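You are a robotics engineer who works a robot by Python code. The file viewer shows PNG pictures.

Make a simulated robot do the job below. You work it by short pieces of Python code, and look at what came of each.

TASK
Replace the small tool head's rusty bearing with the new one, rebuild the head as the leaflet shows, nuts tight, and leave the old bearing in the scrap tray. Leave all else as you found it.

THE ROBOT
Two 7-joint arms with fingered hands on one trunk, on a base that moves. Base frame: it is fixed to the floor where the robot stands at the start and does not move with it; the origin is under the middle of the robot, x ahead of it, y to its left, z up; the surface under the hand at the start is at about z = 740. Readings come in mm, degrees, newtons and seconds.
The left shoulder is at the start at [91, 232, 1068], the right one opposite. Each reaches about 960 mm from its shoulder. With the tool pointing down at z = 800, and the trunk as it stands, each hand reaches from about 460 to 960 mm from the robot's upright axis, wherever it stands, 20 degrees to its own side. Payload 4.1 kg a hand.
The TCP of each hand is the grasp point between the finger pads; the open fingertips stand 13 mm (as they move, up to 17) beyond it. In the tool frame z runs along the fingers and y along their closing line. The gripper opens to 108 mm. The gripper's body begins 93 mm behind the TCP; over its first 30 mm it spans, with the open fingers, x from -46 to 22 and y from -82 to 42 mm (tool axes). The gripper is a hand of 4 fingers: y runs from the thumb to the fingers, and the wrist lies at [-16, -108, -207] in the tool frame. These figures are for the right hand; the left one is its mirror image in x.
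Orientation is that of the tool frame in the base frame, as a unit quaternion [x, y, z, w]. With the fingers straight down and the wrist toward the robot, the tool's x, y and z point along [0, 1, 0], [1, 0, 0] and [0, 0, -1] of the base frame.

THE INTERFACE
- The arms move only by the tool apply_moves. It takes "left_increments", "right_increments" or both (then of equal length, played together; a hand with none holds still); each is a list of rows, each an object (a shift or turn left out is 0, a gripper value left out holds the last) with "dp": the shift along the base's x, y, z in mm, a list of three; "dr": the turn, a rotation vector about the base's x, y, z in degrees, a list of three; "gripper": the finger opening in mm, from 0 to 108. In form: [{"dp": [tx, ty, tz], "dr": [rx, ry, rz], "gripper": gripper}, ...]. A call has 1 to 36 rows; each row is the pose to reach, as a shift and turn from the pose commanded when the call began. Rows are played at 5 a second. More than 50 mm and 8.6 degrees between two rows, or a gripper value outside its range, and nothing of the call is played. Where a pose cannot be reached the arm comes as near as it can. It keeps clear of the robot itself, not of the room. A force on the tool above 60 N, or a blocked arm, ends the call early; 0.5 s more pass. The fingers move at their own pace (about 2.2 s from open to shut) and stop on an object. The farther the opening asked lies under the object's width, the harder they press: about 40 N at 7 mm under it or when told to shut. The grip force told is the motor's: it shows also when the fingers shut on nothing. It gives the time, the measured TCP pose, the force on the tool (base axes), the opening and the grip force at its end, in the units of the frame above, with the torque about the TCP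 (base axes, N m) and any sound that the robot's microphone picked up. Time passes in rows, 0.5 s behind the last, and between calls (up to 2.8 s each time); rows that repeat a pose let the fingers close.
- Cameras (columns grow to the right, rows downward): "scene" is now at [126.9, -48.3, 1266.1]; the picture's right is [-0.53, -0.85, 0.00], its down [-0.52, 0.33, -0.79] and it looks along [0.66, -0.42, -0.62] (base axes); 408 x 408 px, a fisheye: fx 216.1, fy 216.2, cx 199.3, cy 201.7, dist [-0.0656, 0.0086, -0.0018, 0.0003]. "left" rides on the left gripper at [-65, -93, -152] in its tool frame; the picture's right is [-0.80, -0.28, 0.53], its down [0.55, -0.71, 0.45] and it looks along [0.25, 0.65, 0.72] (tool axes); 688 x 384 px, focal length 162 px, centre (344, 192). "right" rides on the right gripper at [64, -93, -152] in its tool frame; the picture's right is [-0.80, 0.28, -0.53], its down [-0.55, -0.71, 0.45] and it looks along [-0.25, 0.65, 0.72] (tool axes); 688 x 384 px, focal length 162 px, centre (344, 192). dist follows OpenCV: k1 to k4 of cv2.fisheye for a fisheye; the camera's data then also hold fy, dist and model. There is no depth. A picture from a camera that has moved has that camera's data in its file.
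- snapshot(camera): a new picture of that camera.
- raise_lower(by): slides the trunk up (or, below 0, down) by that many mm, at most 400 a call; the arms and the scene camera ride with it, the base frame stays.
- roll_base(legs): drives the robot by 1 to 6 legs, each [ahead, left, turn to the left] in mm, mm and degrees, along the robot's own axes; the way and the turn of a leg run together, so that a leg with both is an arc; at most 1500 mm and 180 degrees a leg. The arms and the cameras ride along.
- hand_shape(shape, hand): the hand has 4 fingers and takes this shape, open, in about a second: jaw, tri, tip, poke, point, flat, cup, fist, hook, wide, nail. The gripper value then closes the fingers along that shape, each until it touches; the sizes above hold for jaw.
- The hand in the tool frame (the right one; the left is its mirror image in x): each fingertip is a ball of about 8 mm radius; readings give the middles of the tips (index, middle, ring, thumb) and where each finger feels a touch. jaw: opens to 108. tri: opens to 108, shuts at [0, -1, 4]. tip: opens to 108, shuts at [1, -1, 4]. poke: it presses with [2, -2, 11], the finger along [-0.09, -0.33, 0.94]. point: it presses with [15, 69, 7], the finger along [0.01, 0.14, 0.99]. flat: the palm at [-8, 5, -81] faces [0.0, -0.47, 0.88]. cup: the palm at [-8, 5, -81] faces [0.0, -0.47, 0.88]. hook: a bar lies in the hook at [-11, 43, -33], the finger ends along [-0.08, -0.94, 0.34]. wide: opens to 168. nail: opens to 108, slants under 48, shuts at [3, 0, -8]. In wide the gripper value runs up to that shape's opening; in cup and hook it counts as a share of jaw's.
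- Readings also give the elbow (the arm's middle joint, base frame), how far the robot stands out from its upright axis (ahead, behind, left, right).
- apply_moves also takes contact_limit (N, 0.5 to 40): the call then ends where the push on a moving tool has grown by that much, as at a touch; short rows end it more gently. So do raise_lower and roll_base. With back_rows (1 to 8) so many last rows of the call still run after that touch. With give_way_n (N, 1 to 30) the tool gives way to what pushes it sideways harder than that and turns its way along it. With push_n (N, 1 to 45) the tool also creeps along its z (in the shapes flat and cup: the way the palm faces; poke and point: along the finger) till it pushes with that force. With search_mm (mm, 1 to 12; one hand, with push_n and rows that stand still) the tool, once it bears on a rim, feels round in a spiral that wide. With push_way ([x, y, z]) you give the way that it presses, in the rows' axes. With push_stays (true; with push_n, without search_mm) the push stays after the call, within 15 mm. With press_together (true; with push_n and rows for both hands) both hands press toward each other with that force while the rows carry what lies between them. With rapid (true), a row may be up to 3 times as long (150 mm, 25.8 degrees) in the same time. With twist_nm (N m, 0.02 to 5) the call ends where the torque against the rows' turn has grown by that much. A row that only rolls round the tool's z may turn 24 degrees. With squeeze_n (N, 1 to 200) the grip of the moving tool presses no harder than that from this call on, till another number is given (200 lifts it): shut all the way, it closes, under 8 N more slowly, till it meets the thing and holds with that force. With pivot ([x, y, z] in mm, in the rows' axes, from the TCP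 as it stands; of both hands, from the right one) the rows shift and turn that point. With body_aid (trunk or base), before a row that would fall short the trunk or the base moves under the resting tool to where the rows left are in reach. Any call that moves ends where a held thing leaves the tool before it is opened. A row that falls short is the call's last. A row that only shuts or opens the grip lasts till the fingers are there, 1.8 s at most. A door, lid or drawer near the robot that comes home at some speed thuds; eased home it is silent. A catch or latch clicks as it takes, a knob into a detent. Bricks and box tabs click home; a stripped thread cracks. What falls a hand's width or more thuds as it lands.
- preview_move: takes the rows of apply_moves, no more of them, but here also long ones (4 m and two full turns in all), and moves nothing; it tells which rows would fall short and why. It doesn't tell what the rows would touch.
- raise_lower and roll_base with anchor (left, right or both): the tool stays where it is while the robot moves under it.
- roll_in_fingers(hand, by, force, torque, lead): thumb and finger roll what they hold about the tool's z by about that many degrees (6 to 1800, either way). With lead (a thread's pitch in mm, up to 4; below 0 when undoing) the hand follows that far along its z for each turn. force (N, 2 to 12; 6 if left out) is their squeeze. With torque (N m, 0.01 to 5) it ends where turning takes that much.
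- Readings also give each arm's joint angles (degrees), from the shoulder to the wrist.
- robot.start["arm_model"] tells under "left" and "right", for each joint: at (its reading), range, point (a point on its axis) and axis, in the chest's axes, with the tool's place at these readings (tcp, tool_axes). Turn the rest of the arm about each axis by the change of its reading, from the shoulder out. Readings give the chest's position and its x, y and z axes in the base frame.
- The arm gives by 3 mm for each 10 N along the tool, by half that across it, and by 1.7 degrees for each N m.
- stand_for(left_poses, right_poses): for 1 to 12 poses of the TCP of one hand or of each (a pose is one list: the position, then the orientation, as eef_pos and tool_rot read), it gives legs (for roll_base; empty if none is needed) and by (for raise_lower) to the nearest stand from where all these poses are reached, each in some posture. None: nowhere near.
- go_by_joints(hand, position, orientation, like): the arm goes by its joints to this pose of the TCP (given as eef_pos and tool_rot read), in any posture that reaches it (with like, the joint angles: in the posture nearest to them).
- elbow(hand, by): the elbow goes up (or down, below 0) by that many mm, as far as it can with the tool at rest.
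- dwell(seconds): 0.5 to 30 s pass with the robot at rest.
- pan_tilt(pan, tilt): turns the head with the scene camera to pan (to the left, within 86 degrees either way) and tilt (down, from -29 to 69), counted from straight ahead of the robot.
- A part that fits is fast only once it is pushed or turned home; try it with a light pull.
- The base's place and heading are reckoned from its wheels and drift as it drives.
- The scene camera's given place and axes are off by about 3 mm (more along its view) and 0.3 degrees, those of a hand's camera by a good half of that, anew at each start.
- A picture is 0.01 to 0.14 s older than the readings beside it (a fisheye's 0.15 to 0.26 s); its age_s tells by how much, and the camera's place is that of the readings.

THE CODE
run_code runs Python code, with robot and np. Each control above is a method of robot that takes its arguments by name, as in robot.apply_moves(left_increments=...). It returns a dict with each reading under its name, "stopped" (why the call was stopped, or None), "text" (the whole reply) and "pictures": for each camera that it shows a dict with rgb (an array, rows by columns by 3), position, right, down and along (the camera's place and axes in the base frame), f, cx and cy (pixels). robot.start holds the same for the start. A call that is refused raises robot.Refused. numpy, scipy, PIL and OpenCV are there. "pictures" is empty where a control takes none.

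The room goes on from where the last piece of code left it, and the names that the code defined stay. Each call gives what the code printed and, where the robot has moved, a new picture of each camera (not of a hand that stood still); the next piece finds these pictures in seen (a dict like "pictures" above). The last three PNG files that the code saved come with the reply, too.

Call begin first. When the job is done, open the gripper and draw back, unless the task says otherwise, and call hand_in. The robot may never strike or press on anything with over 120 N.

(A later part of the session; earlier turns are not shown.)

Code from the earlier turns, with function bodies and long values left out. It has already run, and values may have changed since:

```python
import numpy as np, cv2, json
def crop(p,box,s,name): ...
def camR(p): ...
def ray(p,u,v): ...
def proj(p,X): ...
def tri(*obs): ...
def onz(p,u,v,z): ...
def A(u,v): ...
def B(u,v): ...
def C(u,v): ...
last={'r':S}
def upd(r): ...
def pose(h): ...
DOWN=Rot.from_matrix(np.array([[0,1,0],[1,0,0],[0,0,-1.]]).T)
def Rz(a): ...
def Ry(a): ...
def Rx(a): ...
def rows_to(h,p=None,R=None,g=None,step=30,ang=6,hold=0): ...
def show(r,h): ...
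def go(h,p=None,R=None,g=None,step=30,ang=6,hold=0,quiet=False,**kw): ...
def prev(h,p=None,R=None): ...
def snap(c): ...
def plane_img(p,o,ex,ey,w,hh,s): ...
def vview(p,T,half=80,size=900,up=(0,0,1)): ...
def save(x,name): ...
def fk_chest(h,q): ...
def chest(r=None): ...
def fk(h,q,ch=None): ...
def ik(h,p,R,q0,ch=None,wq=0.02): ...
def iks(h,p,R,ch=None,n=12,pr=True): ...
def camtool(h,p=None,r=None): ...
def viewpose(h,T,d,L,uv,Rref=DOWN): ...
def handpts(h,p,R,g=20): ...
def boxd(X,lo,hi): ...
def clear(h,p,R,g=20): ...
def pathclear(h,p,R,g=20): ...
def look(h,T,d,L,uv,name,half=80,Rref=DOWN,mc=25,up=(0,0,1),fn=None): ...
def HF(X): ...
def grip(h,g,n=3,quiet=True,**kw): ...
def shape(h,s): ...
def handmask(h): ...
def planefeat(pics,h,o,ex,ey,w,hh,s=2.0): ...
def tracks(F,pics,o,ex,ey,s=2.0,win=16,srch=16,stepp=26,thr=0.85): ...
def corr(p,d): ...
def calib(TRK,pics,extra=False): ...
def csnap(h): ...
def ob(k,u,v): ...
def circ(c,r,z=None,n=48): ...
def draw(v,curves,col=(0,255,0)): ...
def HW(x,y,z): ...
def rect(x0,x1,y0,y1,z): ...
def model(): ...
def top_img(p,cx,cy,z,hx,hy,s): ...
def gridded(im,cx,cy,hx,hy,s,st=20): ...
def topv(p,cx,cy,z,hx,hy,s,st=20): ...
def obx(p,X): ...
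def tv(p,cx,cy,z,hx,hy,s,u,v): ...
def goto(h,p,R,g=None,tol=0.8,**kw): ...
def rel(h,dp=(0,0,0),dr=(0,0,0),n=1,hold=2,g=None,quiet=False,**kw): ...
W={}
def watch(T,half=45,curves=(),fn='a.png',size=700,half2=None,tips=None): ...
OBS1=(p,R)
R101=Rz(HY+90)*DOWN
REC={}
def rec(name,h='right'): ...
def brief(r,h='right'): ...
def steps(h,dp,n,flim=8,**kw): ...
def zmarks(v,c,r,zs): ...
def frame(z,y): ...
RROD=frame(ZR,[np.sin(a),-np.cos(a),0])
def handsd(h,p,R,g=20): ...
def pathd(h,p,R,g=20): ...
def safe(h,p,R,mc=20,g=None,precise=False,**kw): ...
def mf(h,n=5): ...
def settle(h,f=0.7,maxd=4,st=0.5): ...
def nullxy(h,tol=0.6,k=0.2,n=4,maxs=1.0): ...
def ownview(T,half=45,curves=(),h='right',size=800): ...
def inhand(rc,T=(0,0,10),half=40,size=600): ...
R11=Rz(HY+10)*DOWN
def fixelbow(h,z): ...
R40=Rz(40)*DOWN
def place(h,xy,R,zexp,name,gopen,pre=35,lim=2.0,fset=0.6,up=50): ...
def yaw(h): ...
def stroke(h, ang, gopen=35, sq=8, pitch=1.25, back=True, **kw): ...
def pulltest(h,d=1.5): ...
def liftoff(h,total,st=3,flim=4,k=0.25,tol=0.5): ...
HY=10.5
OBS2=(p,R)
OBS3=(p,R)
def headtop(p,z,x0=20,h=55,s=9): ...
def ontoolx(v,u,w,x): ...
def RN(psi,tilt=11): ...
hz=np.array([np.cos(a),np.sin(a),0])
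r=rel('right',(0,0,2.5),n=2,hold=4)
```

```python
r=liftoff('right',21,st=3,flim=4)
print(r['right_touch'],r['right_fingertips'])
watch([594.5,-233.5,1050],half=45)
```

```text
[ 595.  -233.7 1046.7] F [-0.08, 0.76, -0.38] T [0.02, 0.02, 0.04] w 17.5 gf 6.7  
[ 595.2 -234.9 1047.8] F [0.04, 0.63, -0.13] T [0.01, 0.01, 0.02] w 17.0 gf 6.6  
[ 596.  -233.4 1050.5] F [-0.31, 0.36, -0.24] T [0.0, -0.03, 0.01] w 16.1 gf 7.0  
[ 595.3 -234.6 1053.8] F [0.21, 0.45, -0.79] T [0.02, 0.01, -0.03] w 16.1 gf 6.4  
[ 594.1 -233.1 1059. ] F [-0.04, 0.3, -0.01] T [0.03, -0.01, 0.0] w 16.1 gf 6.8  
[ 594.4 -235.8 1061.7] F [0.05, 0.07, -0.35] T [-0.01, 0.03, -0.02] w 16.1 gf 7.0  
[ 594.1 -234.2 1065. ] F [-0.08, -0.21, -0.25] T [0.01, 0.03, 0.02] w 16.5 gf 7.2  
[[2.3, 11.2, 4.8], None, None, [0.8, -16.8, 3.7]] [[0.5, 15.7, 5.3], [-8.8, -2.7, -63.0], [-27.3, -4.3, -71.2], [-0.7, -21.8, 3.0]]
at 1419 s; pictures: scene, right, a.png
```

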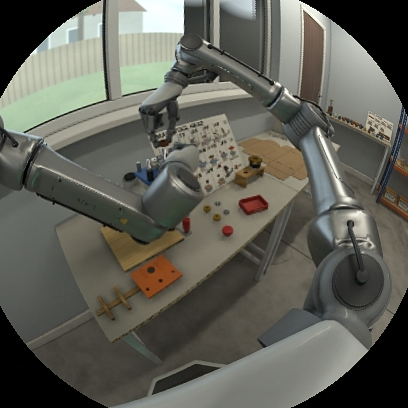

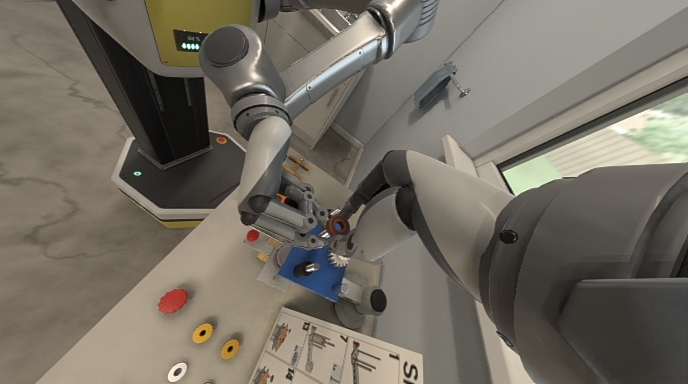

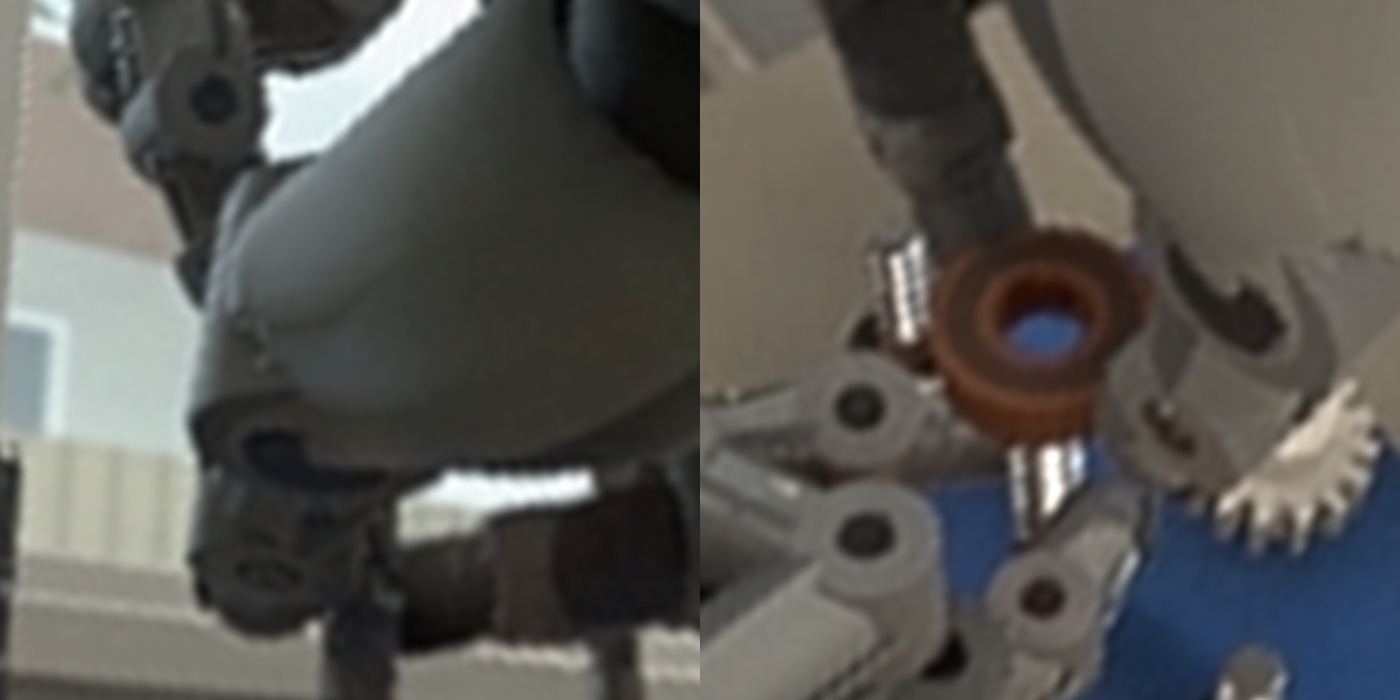

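```python
rec('brg_free')
r=rel('right',(0,0,15),n=2,hold=1,quiet=True)
for p,R in [([560,-380,1060],R101),([546,-559,900],R101),([546,-559,760],R101),([546,-559,760],R40),([546,-559,760],R11)]:
    print(p,pathclear('right',p,R,17),pathd('right',p,R)); prev('right',p,R)
```

```text
[560, -380, 1060] {'head': 28, 'top': 4, 'handle': 196, 'table': 292, 'leaf': 208} -6
every row is in reach
right fingertips at the last pose, as now bent (base frame): [[556.0, -365.0, 1054.0], [569.0, -382.0, 1122.0], [587.0, -380.0, 1130.0], [564.0, -402.0, 1056.0]]
[546, -559, 900] {'head': -1, 'top': -7, 'handle': 160, 'table': 132, 'leaf': 190} -7
every row is in reach
right fingertips at the last pose, as now bent (base frame): [[542.0, -544.0, 894.0], [555.0, -561.0, 962.0], [573.0, -559.0, 970.0], [550.0, -581.0, 896.0]]
[546, -559, 760] {'head': -13, 'top': -13, 'handle': 118, 'table': -8, 'leaf': 143} -12
every row is in reach
right fingertips at the last pose, as now bent (base frame): [[542.0, -544.0, 754.0], [555.0, -561.0, 822.0], [573.0, -559.0, 830.0], [550.0, -581.0, 756.0]]
[546, -559, 760] {'head': -13, 'top': -13, 'handle': 117, 'table': -8, 'leaf': 136} -6
every row is in reach
right fingertips at the last pose, as now bent (base frame): [[558.0, -550.0, 754.0], [549.0, -569.0, 822.0], [559.0, -583.0, 830.0], [529.0, -575.0, 756.0]]
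[546, -559, 760] {'head': -13, 'top': -13, 'handle': 117, 'table': -8, 'leaf': 141} -5
every row is in reach
right fingertips at the last pose, as now bent (base frame): [[560.0, -554.0, 754.0], [546.0, -569.0, 822.0], [551.0, -587.0, 830.0], [525.0, -569.0, 756.0]]
at 1420 s; pictures: scene, right
```

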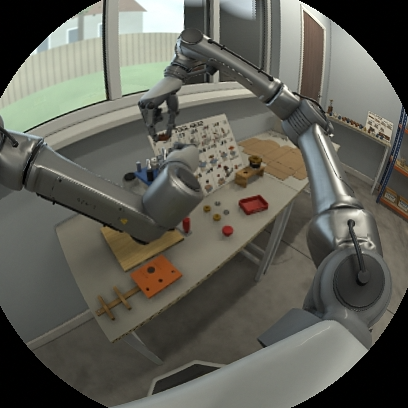

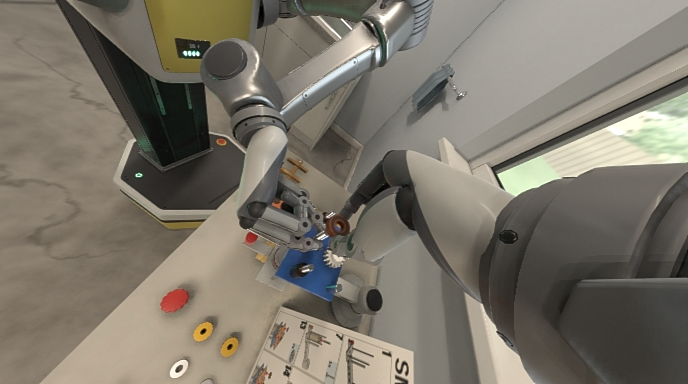

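```python
r=rel('right',(0,0,15),n=2,hold=0,quiet=True)
r=go('right',[585,-380,1095],R101,step=15,quiet=True); brief(r)
r=go('right',[546,-559,900],R101,step=18,hold=3,quiet=True); brief(r); print(r['right_touch'])
W['right']=csnap('right')
save(topv(W['right'],546,-559,755,90,90,5),'a.png')
```

```text
[ 586.2 -378.1 1094.8] F [-0.2, -0.6, -0.2] T [0.01, 0.02, 0.0] w 19.0 gf 6.8  
[ 544.3 -561.4  898.8] F [-0.1, -0.55, -0.52] T [-0.05, 0.01, -0.01] w 18.6 gf 6.5  
[[2.6, 10.5, 5.6], None, None, [1.1, -15.3, 2.7]]
at 1427 s; pictures: scene, right, a.png
```

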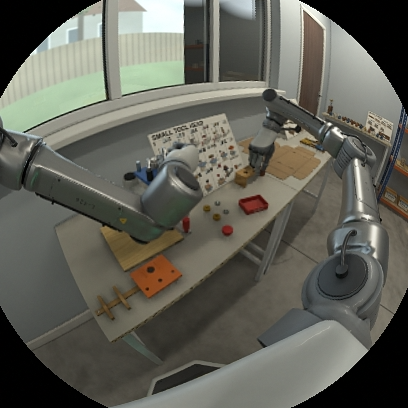

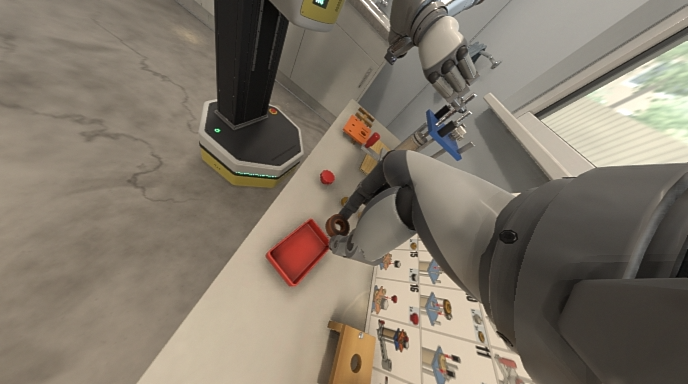

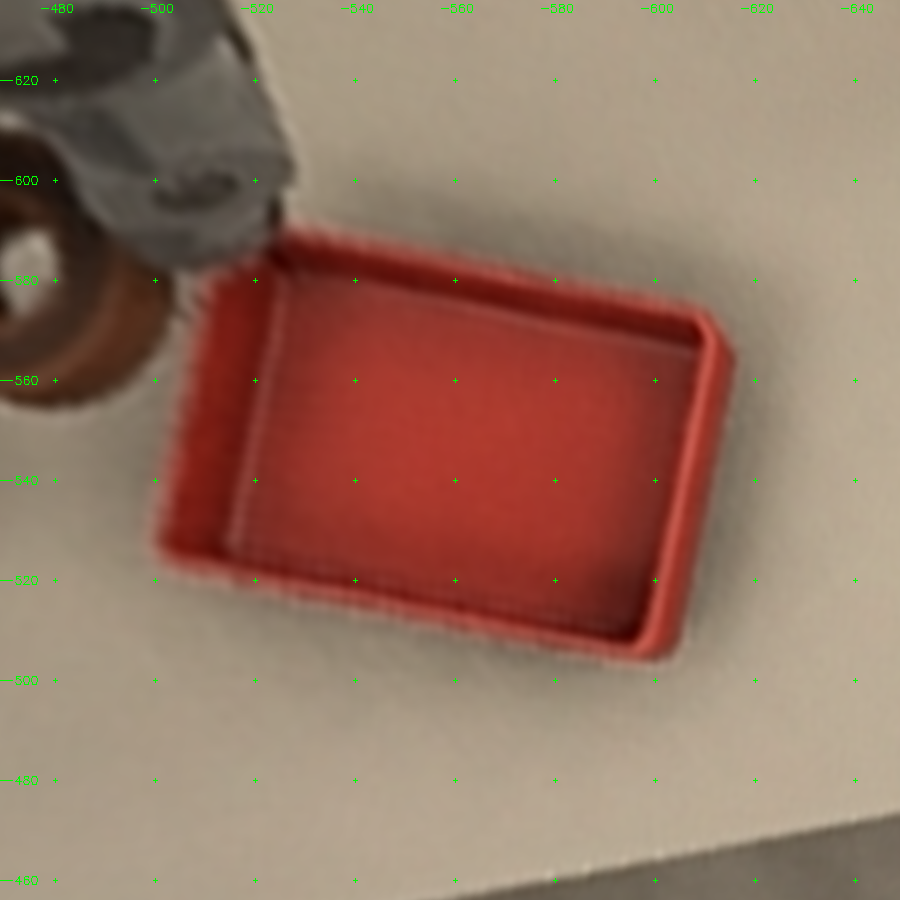

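```python
R80=Rz(82)*DOWN
goto('right',[547,-557,790],R80)
r=rel('right',(0,0,-26),n=4,contact_limit=2.5,quiet=True); brief(r)
r=rel('right',(0,0,-14),n=14,contact_limit=1.5,quiet=True); brief(r); print(r['right_touch'])
save(ownview([547,-557,750],half=70),'a.png')
```

```text
right pos [ 547.1 -556.8  790.1] rv [ 0.1  0.1 81.9] F [0.3, 0.3, 0.0] T [0.0, -0.02, 0.0] w 18.1 gf 6.9 stop None t 1430.2
    left_mean force: [0.76, 0.08, 0.44] | left_touch: [[-1.0, 4.2, 1.8], -, -, [-1.7, -3.6, 1.2]] | right_mean force: [-0.2, 0.2, -0.14] | right_touch: [[1.8, 11.3, 5.3], -, -, [1.2, -15.7, 2.8]] | right joints allow a turn about the tool's z of: [60.0, -110.0]
[ 548.1 -555.9  764.4] F [0.09, 0.06, -0.43] T [-0.01, 0.02, 0.02] w 18.1 gf 6.9  
[ 547.5 -556.   757.8] F [0.2, 1.0, 2.3] T [0.0, -0.01, 0.03] w 18.1 gf 6.6 stopped in row 9 (right hand): the force on the tool changed by as much as was asked; the commanded pose now lies on the row's line, as far along as the tool got 
[[1.7, 13.4, 7.2], None, None, [0.8, -15.1, 3.2]]
at 1434 s; pictures: scene, right, a.png
```

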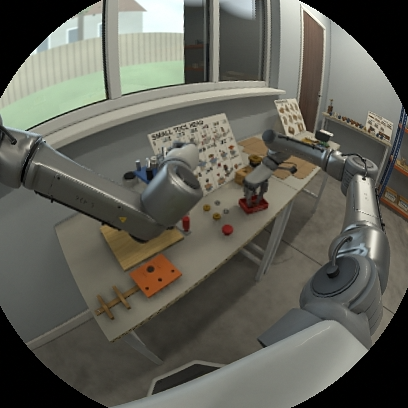

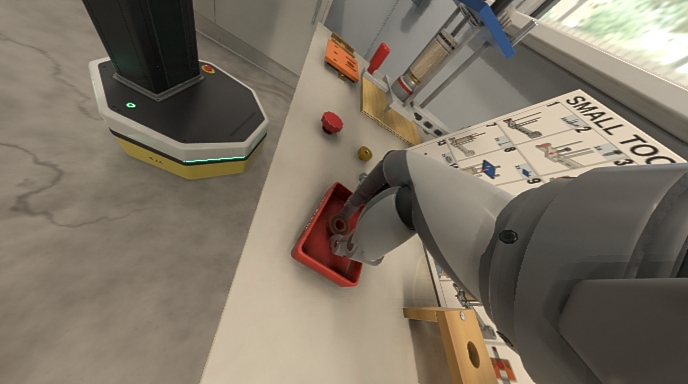

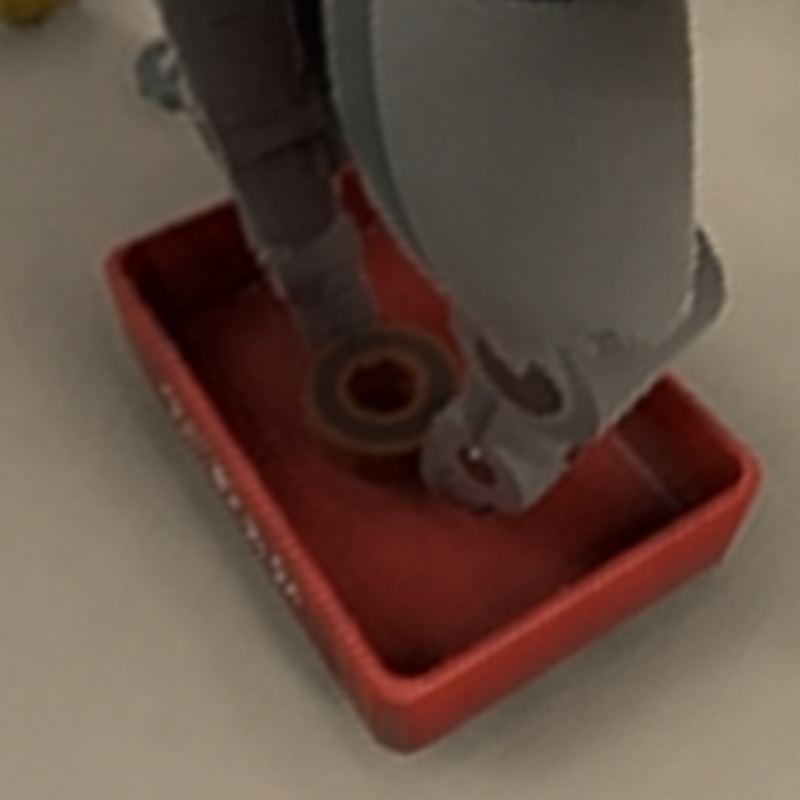

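```python
r=rel('right',(0,0,1),hold=1,quiet=True); brief(r)
r=grip('right',32,n=5,quiet=False)
r=rel('right',(0,0,90),n=6,quiet=True); brief(r)
W['right']=csnap('right')
a=topv(W['right'],546,-559,748,70,70,5)
print(hz)
r=grip('left',17,n=4,quiet=False)
r=rel('left',-np.array(hz)*100,n=8,contact_limit=4)
W['left']=csnap('left')
b=vview(W['left'],[595,-233,1000],70,700)['rgb']
save(np.hstack([a,b]),'a.png')
```

```text
[ 546.5 -555.7  758.6] F [-0.8, 0.7, -0.9] T [0.04, -0.03, -0.02] w 18.1 gf 6.8  
right pos [ 546.5 -555.7  758.8] rv [ 0.1  0.1 81.9] F [0.3, 0.1, -0.1] T [0.01, 0.01, -0.01] w 32.4 gf 0.1 stop None t 1437.6
    left_mean force: [0.16, -0.03, -0.16] | left_touch: [[-0.7, 4.2, 1.8], -, -, [-1.0, -4.8, 2.3]] | right_mean force: [0.09, -0.07, -0.13] | right joints allow a turn about the tool's z of: [60.0, -110.0]
[ 549.6 -555.5  849.3] F [0.05, -0.17, 0.29] T [0.0, 0.02, 0.03] w 32.4 gf 0.1  
[1.  0.1 0. ]
left pos [ 591.6 -234.2 1020.3] rv [ 67.  -57.7 -66.1] F [0.6, -0.3, 0.0] T [-0.03, -0.01, 0.02] w 15.9 gf 0.0 stop None t 1441.8
    left_mean force: [0.14, 0.14, 0.09] | right_mean force: [-0.06, 0.0, -0.03] | left joints allow a turn about the tool's z of: [40.0, -120.0]
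left pos [ 493.  -249.1 1021.7] rv [ 67.  -57.7 -66.1] F [-0.4, -0.1, 0.4] T [0.01, 0.01, 0.01] w 15.9 gf 0.1 stop None t 1446.4
    left_mean force: [-0.08, 0.07, 0.13] | right_mean force: [-0.05, -0.52, -0.07] | left joints allow a turn about the tool's z of: [40.0, -40.0]
at 1446 s; pictures: scene, right, left, a.png
```

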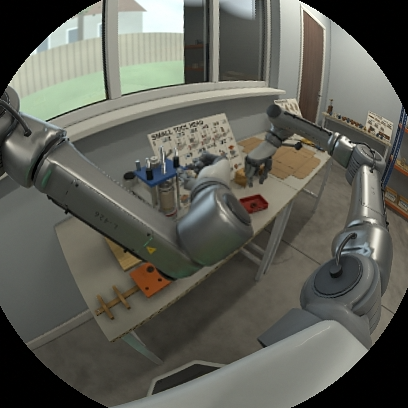

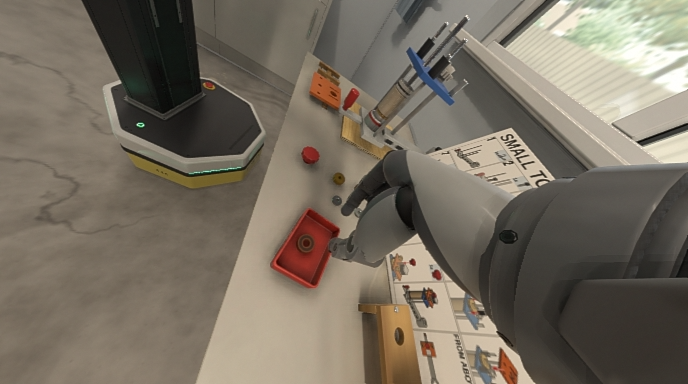

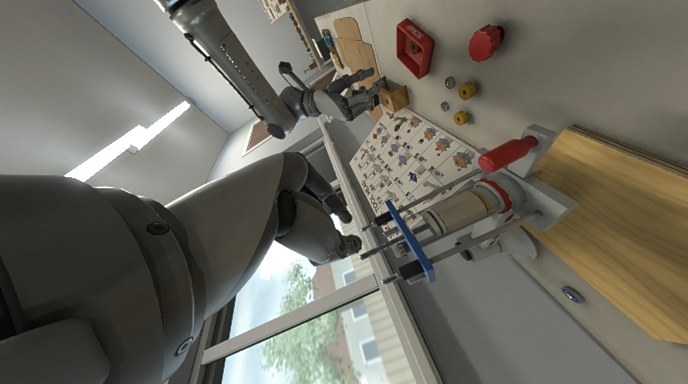

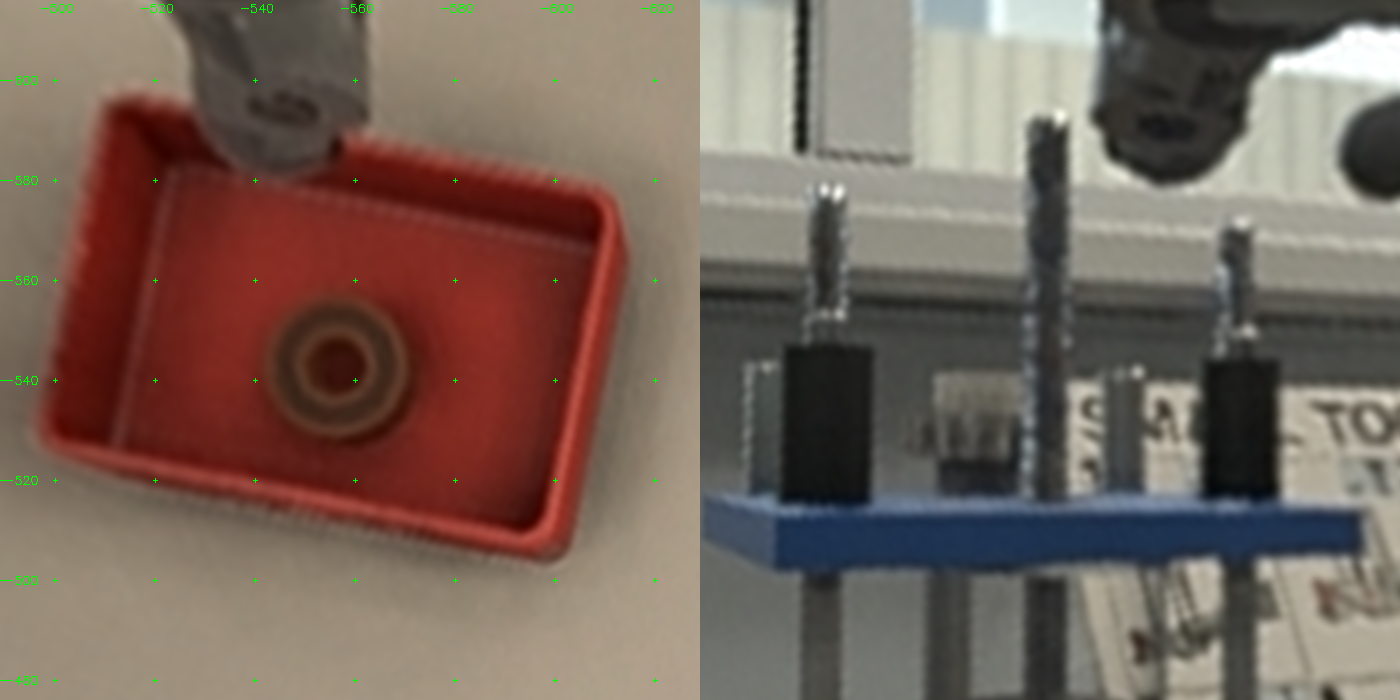

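```python
safe('left',[540,-60,1040],RROD,mc=15)
safe('left',[620,-40,980],OBS1[1],mc=15)
print(last['r']['left_joint angles'],last['r']['left_elbow'])
for y in (-52,-40,-20,0,20):
    R=Rz(y)*DOWN
    print(y,clear('left',np.array([822.7,-51.6,745]),R,30)); prev('left',[822.7,-51.6,745],R)
```

```text
left pos [ 539.6  -60.  1039.2] rv [ 60.1 -64.2 -77. ] F [0.3, 0.1, 0.5] T [-0.02, -0.02, -0.02] w 15.9 gf 0.0 stop None t 1448.5
    left joints allow a turn about the tool's z of: [80.0, -160.0]
left pos [620.7 -41.6 979.4] rv [-39.9 -17.2  -3.8] F [0.6, -0.1, 0.3] T [0.05, 0.01, -0.03] w 15.9 gf 0.0 stop None t 1453.3
    left joints allow a turn about the tool's z of: [360.0, -80.0]
[80.3, 52.9, -75.4, 128.6, 23.0, -59.9, 125.0] [416.5, 440.6, 1064.5]
-52 {'head': 128, 'top': 187, 'handle': 70, 'table': -23, 'leaf': 164}
every row is in reach
left fingertips at the last pose, as now bent (base frame): [[832.0, -63.0, 742.0], [827.0, -41.0, 797.0], [839.0, -27.0, 806.0], [812.0, -37.0, 742.0]]
-40 {'head': 105, 'top': 166, 'handle': 75, 'table': -23, 'leaf': 168}
every row is in reach
left fingertips at the last pose, as now bent (base frame): [[834.0, -61.0, 742.0], [825.0, -41.0, 797.0], [834.0, -24.0, 806.0], [810.0, -39.0, 742.0]]
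-20 {'head': 72, 'top': 137, 'handle': 85, 'table': -23, 'leaf': 178}
every row is in reach
left fingertips at the last pose, as now bent (base frame): [[837.0, -57.0, 742.0], [822.0, -40.0, 797.0], [824.0, -22.0, 806.0], [807.0, -44.0, 742.0]]
0 {'head': 59, 'top': 120, 'handle': 63, 'table': -23, 'leaf': 147}
every row is in reach
left fingertips at the last pose, as now bent (base frame): [[839.0, -51.0, 742.0], [819.0, -41.0, 797.0], [815.0, -23.0, 806.0], [806.0, -50.0, 742.0]]
20 {'head': 54, 'top': 96, 'handle': 36, 'table': -23, 'leaf': 113}
every row is in reach
left fingertips at the last pose, as now bent (base frame): [[838.0, -46.0, 742.0], [816.0, -43.0, 797.0], [806.0, -27.0, 806.0], [807.0, -56.0, 742.0]]
at 1453 s; pictures: scene, left
```

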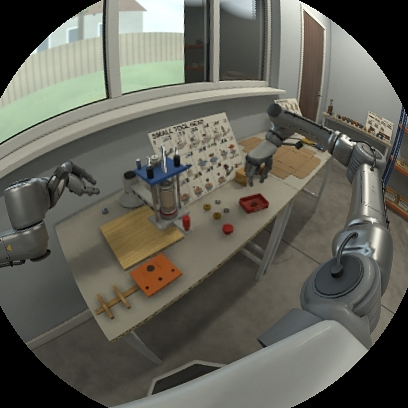

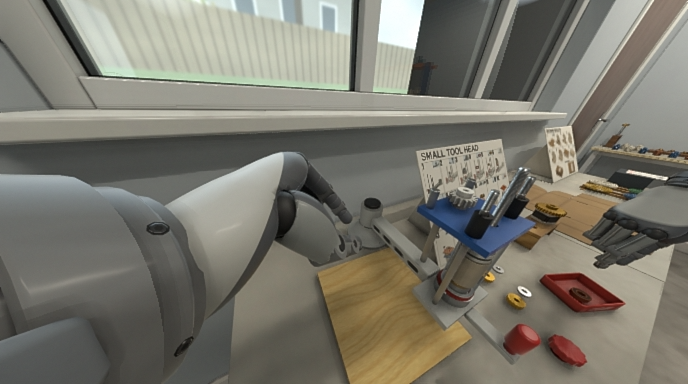

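```python
A=csnap('left'); S=snap('scene')
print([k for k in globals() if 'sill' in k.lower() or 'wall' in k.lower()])
save(cv2.resize(A['rgb'],None,fx=2,fy=2,interpolation=cv2.INTER_CUBIC),'a.png')
save(cv2.resize(S['rgb'],None,fx=3,fy=3,interpolation=cv2.INTER_CUBIC),'b.png')
print(A['position'],S['position'])
```

```text
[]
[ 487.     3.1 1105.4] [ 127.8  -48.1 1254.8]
at 1453 s; pictures: a.png, b.png
```

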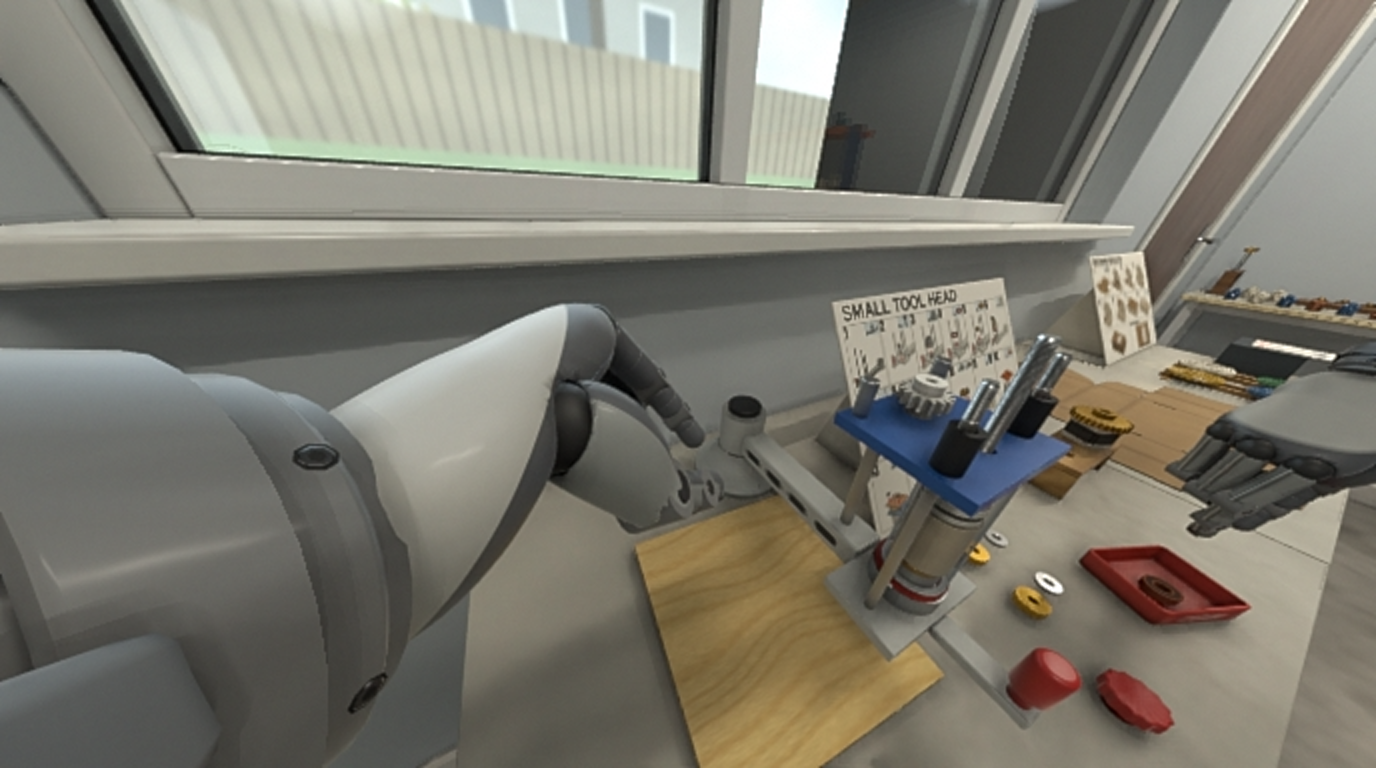

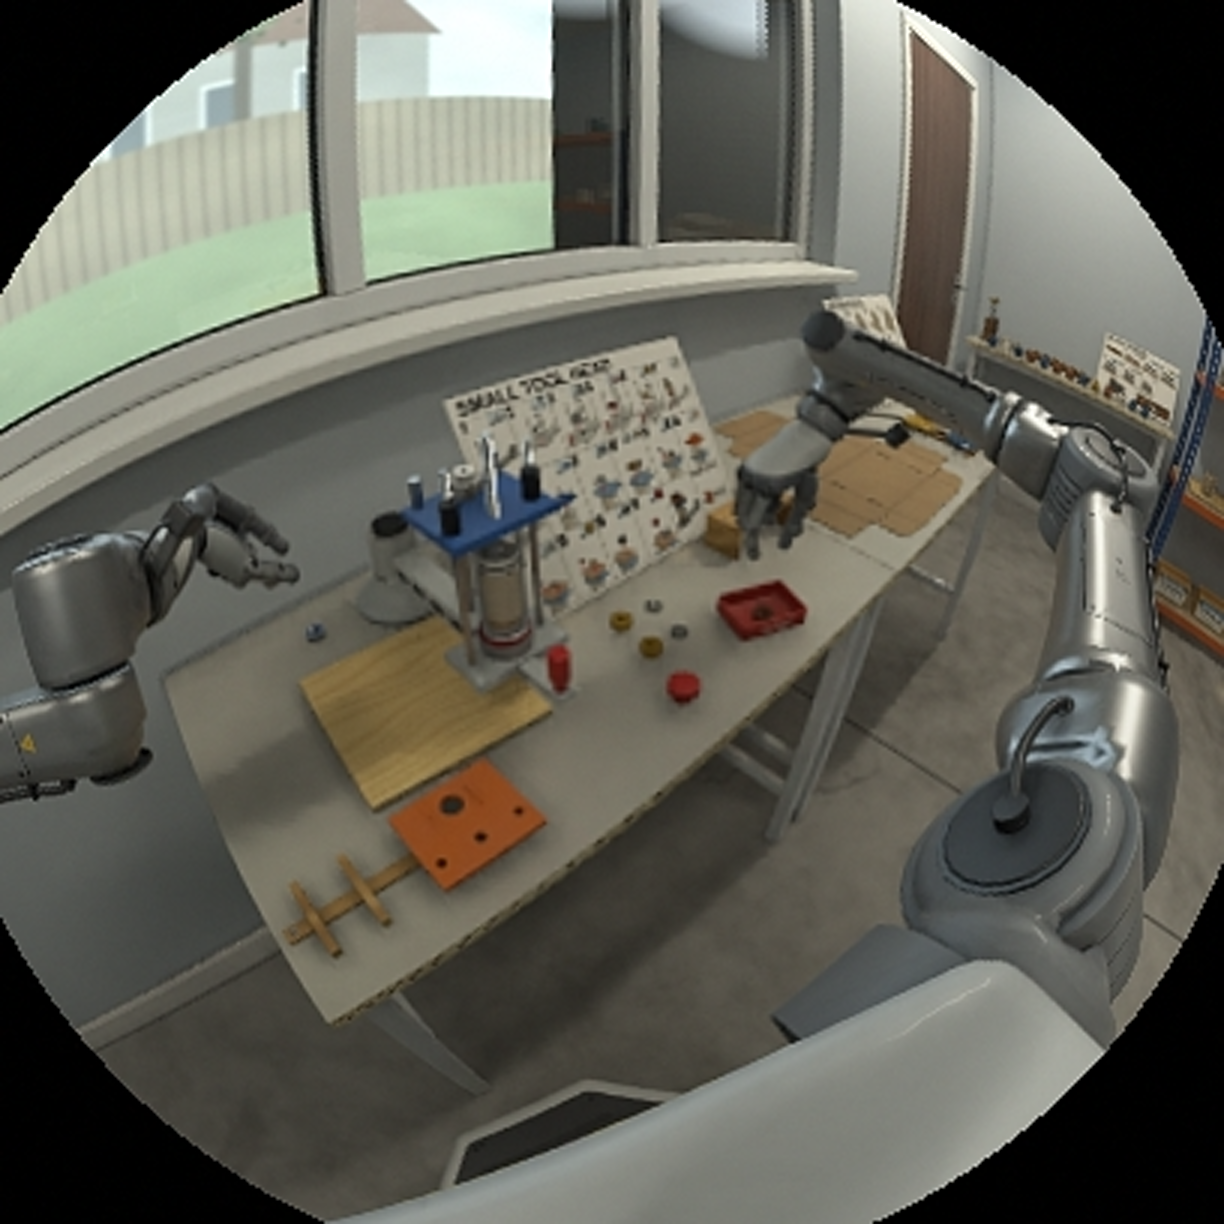

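```python
def lineint(P1,pts1,P2,pts2):
    ns=[]
    for P,pts in ((P1,pts1),(P2,pts2)):
        D=np.array([ray(P,*q)[1] for q in pts]); n=np.linalg.svd(D)[2][-1]; ns.append((n,n@np.array(P['position'])))
    out=[]
    for y in (200,0,-200,-600):
        M=np.array([ns[0][0][[0,2]],ns[1][0][[0,2]]]); b=np.array([ns[0][1]-ns[0][0][1]*y,ns[1][1]-ns[1][0][1]*y]); xz=np.linalg.solve(M,b); out.append((round(xz[0]),y,round(xz[1])))
    return out
print(lineint(A,[(0,288/2),(600/2,261/2),(1130/2,237/2)],S,[(0,522/3),(300/3,378/3),(600/3,297/3),(855/3,281/3)]))
print(onz(S,165/3,677/3,740),onz(S,365/3,568/3,740),onz(S,315/3,632/3,745), onz(S,330/3,1022/3,740))
```

```text
[(906, 200, 1038), (938, 0, 1039), (971, -200, 1041), (1036, -600, 1043)]
[858.5 182.1 740. ] [ 935.3 -154.6  740. ] [822.3 -51.4 745. ] [330.3  83.1 740. ]
at 1453 s; pictures: none, as the robot has not moved
```

```python
RL=Rz(HY-52)*DOWN
safe('left',[700,-30,920],RL,mc=20)
shape('left','nail'); grip('left',31,n=4)
safe('left',[822.7,-51.6,800],RL,mc=20,precise=True)
print(last['r']['left_fingertips'],last['r']['left_joint angles'])
A=csnap('left')
im=topv(A,822.7,-51.6,747.5,35,35,10,10)
v=vview(A,[822.7,-51.6,745],35,700)
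save(np.hstack([im,draw(v,[circ([822.7,-51.6,747.5],14),circ([822.7,-51.6,739.5],14),circ([822.7,-51.6,747.5],6)])]),'a.png')
```

```text
left pos [701.7 -30.1 919. ] rv [ -0.4   0.2 -41.9] F [-0.2, -0.1, 0.4] T [-0.01, 0.0, 0.0] w 15.9 gf 0.0 stop None t 1456.1
    left joints allow a turn about the tool's z of: [90.0, -140.0]
left pos [823.4 -52.  799.6] rv [  0.1   0.2 -41.3] F [0.6, -0.6, 1.0] T [0.01, -0.02, 0.0] w 30.5 gf 0.1 stop None t 1463.4
    left_mean force: [0.03, -0.57, 0.49] | right_mean force: [-0.3, 0.1, -0.02] | left joints allow a turn about the tool's z of: [20.0, -80.0]
[[-1.1, 23.2, -7.6], [9.0, -4.2, -51.4], [27.0, -8.3, -58.8], [0.5, -24.8, -8.7]] [93.0, 22.7, -93.5, 59.5, 93.9, -38.9, 17.1]
at 1463 s; pictures: scene, left, a.png
```

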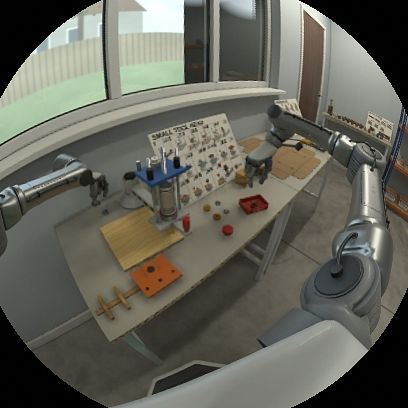

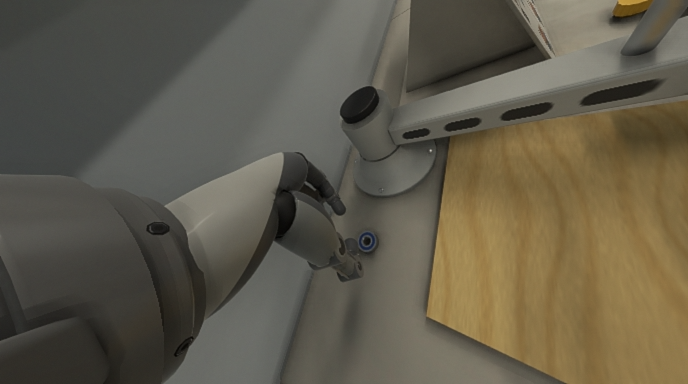

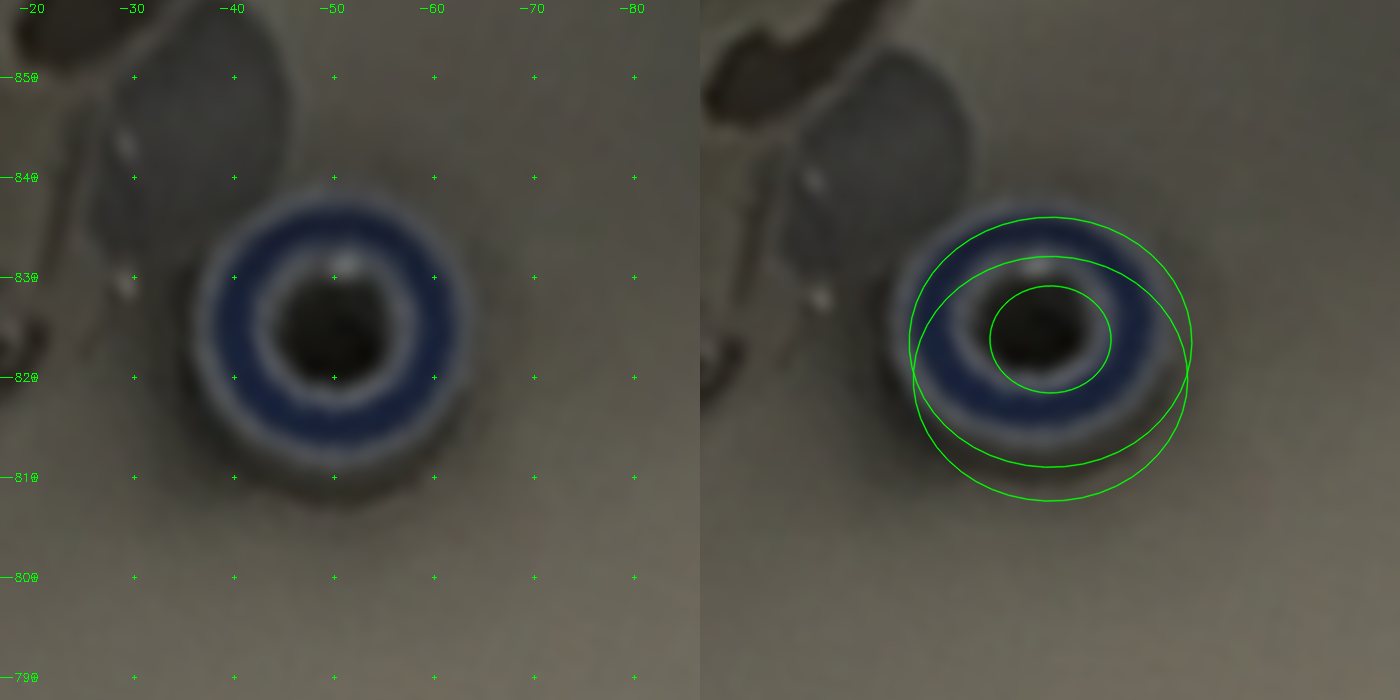

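```python
grip('left',39,n=4)
NB=np.array([825,-50.0])
ft=np.array(last['r']['left_fingertips']); mid=(ft[0]+ft[3])/2; print(ft,mid)
off=RL.apply([mid[0],mid[1],0])
goto('left',[NB[0]-off[0],NB[1]-off[1],757],RL)
A=csnap('left')
im=topv(A,825,-50,747.5,35,35,10,10)
v=vview(A,[825,-50,745],35,700)
save(np.hstack([im,draw(v,[circ([825,-50,747.5],14),circ([825,-50,739.5],14),circ([825,-50,747.5],6)])]),'a.png')
```

```text
[[ -1.   27.2  -7.4]
 [  9.8  -4.  -50.4]
 [ 27.   -8.3 -58.8]
 [  0.9 -27.7  -8.8]] [-0.  -0.2 -8.1]
left pos [824.2 -52.  756.9] rv [  0.    0.  -41.3] F [0.4, 0.0, 0.2] T [-0.03, -0.01, 0.01] w 37.6 gf 0.1 stop None t 1467.3
    left_mean force: [-0.11, -0.22, 0.1] | right_mean force: [0.01, 0.22, 0.5] | left joints allow a turn about the tool's z of: [0.0, -80.0]
at 1467 s; pictures: scene, left, a.png
```

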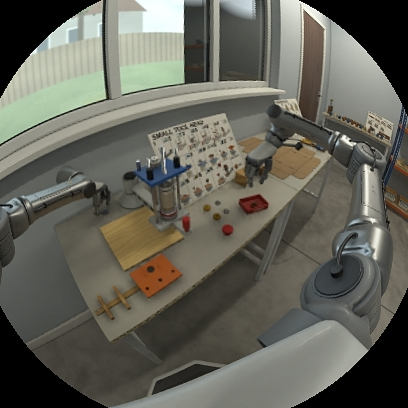

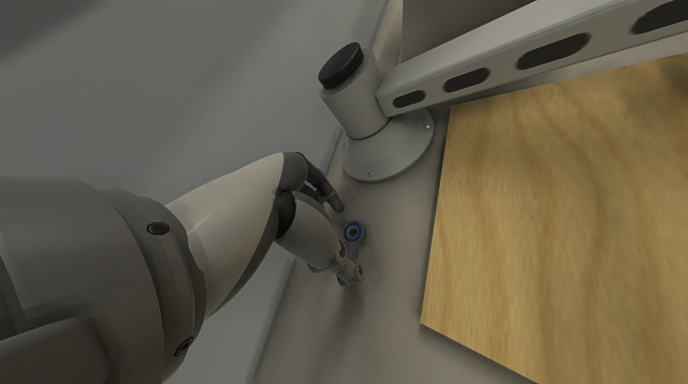

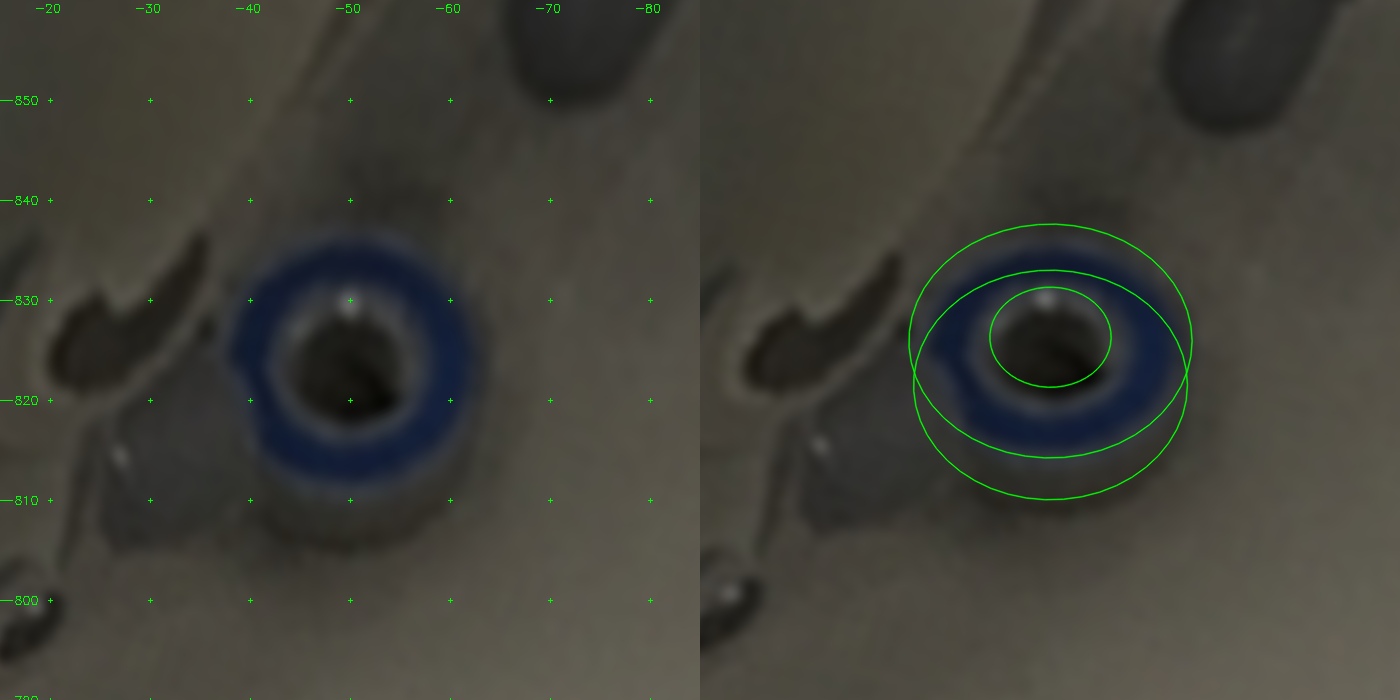

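```python
r=rel('left',(-0.5,1.8,0),hold=2,quiet=True)
r=rel('left',(0,0,-11),n=4,hold=2,contact_limit=3)
A=csnap('left'); p,R=pose('left')
im=topv(A,825,-50,747.5,35,35,10,10)
v=vview(A,[825,-50,745],35,700)
save(np.hstack([im,draw(v,[circ([p[0],p[1],747.5],14),circ([p[0],p[1],747.5],6)])]),'a.png')
```

```text
left pos [824.8 -47.9 744.9] rv [  0.    0.  -41.3] F [0.0, -0.4, 0.6] T [-0.02, 0.04, -0.03] w 37.6 gf 0.0 stop None t 1469.4
    left_mean force: [-0.47, -0.02, 0.09] | right_mean force: [0.38, 0.23, -0.43] | left joints allow a turn about the tool's z of: [0.0, -80.0]
at 1469 s; pictures: scene, left, a.png
```

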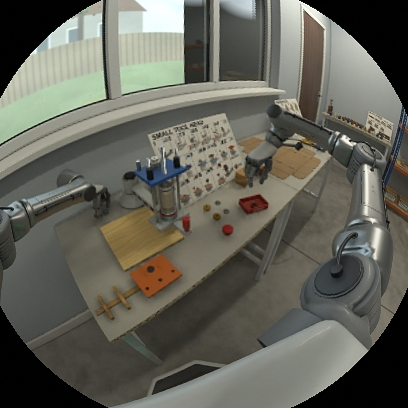

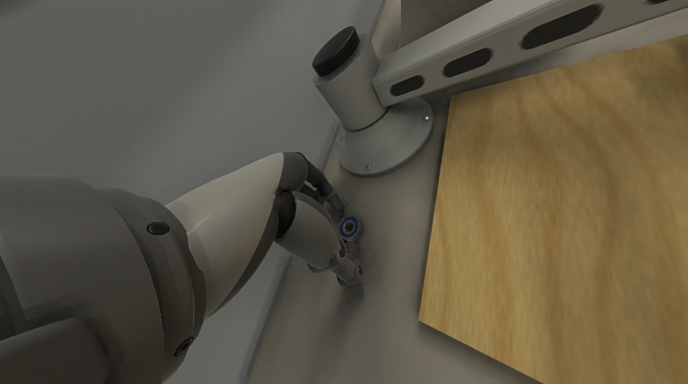

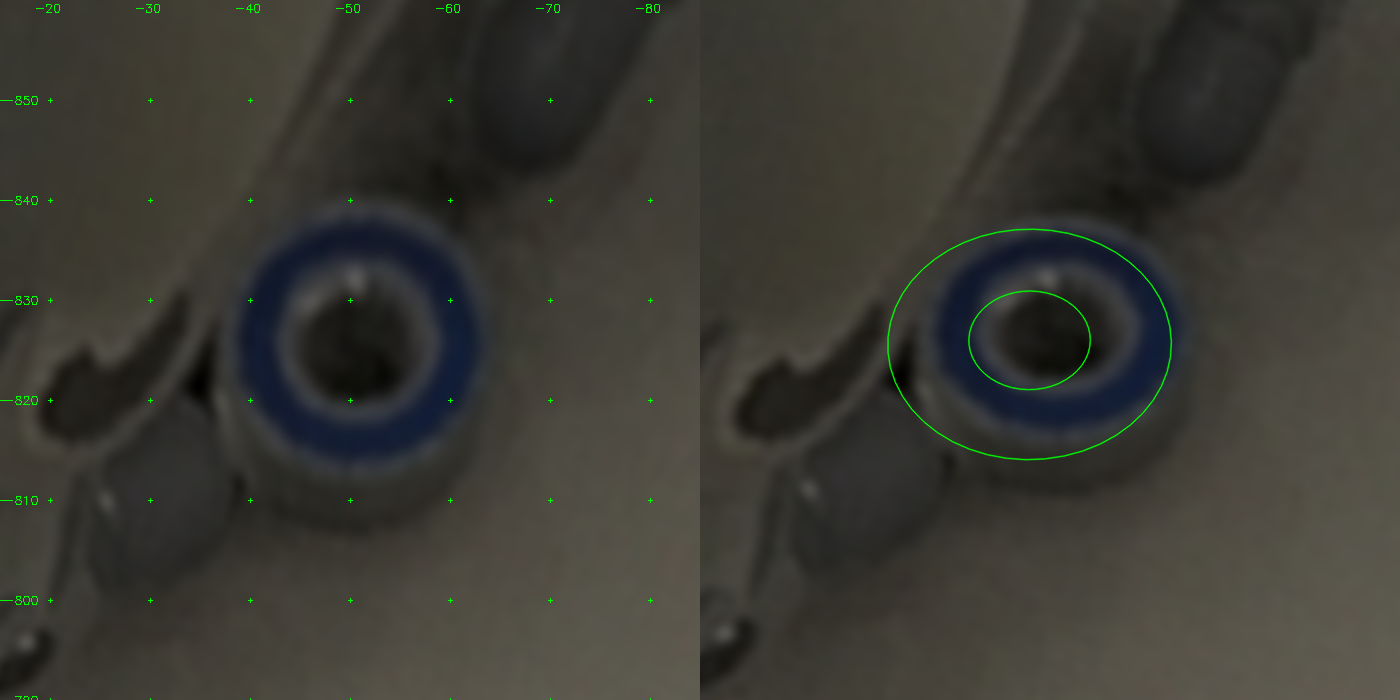

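```python
r=upd(robot.apply_moves(left_increments=[{}]*8,push_n=3)); show(r,'left')
r=upd(robot.apply_moves(left_increments=[{'gripper':0}]*8,push_n=3,squeeze_n=5)); show(r,'left')
print(r['left_fingertips'])
A=csnap('left'); p,R=pose('left')
im=topv(A,825,-50,747.5,35,35,10,10)
v=vview(A,[825,-50,745],35,700)
save(np.hstack([im,v['rgb']]),'a.png')
```

```text
left pos [825.1 -48.3 741.2] rv [  0.   -0.2 -41.5] F [-0.5, -0.4, 1.8] T [-0.05, -0.04, -0.03] w 39.5 gf 0.0 stop None t 1471.5
    left_mean force: [0.06, -0.32, 2.02] | left_touch: [[-3.7, 25.2, 1.0], -, -, -] | right_mean force: [-0.02, -0.01, 0.07] | left joints allow a turn about the tool's z of: [0.0, -80.0]
left pos [824.6 -48.4 741.4] rv [ -0.1  -0.1 -41.2] F [0.4, 0.7, 2.7] T [-0.07, -0.01, 0.02] w 24.6 gf 4.2 stop None t 1474.1
    left_mean force: [0.54, 0.45, 2.6] | left_touch: [[-5.1, 14.7, -4.0], -, -, [-3.1, -13.1, -7.5]] | right_mean force: [-0.1, -0.07, 0.09] | left joints allow a turn about the tool's z of: [0.0, -80.0]
[[-2.5, 19.5, -7.7], [8.7, -2.3, -61.0], [27.0, -6.6, -68.7], [0.2, -18.8, -8.3]]
at 1474 s; pictures: scene, left, a.png
```

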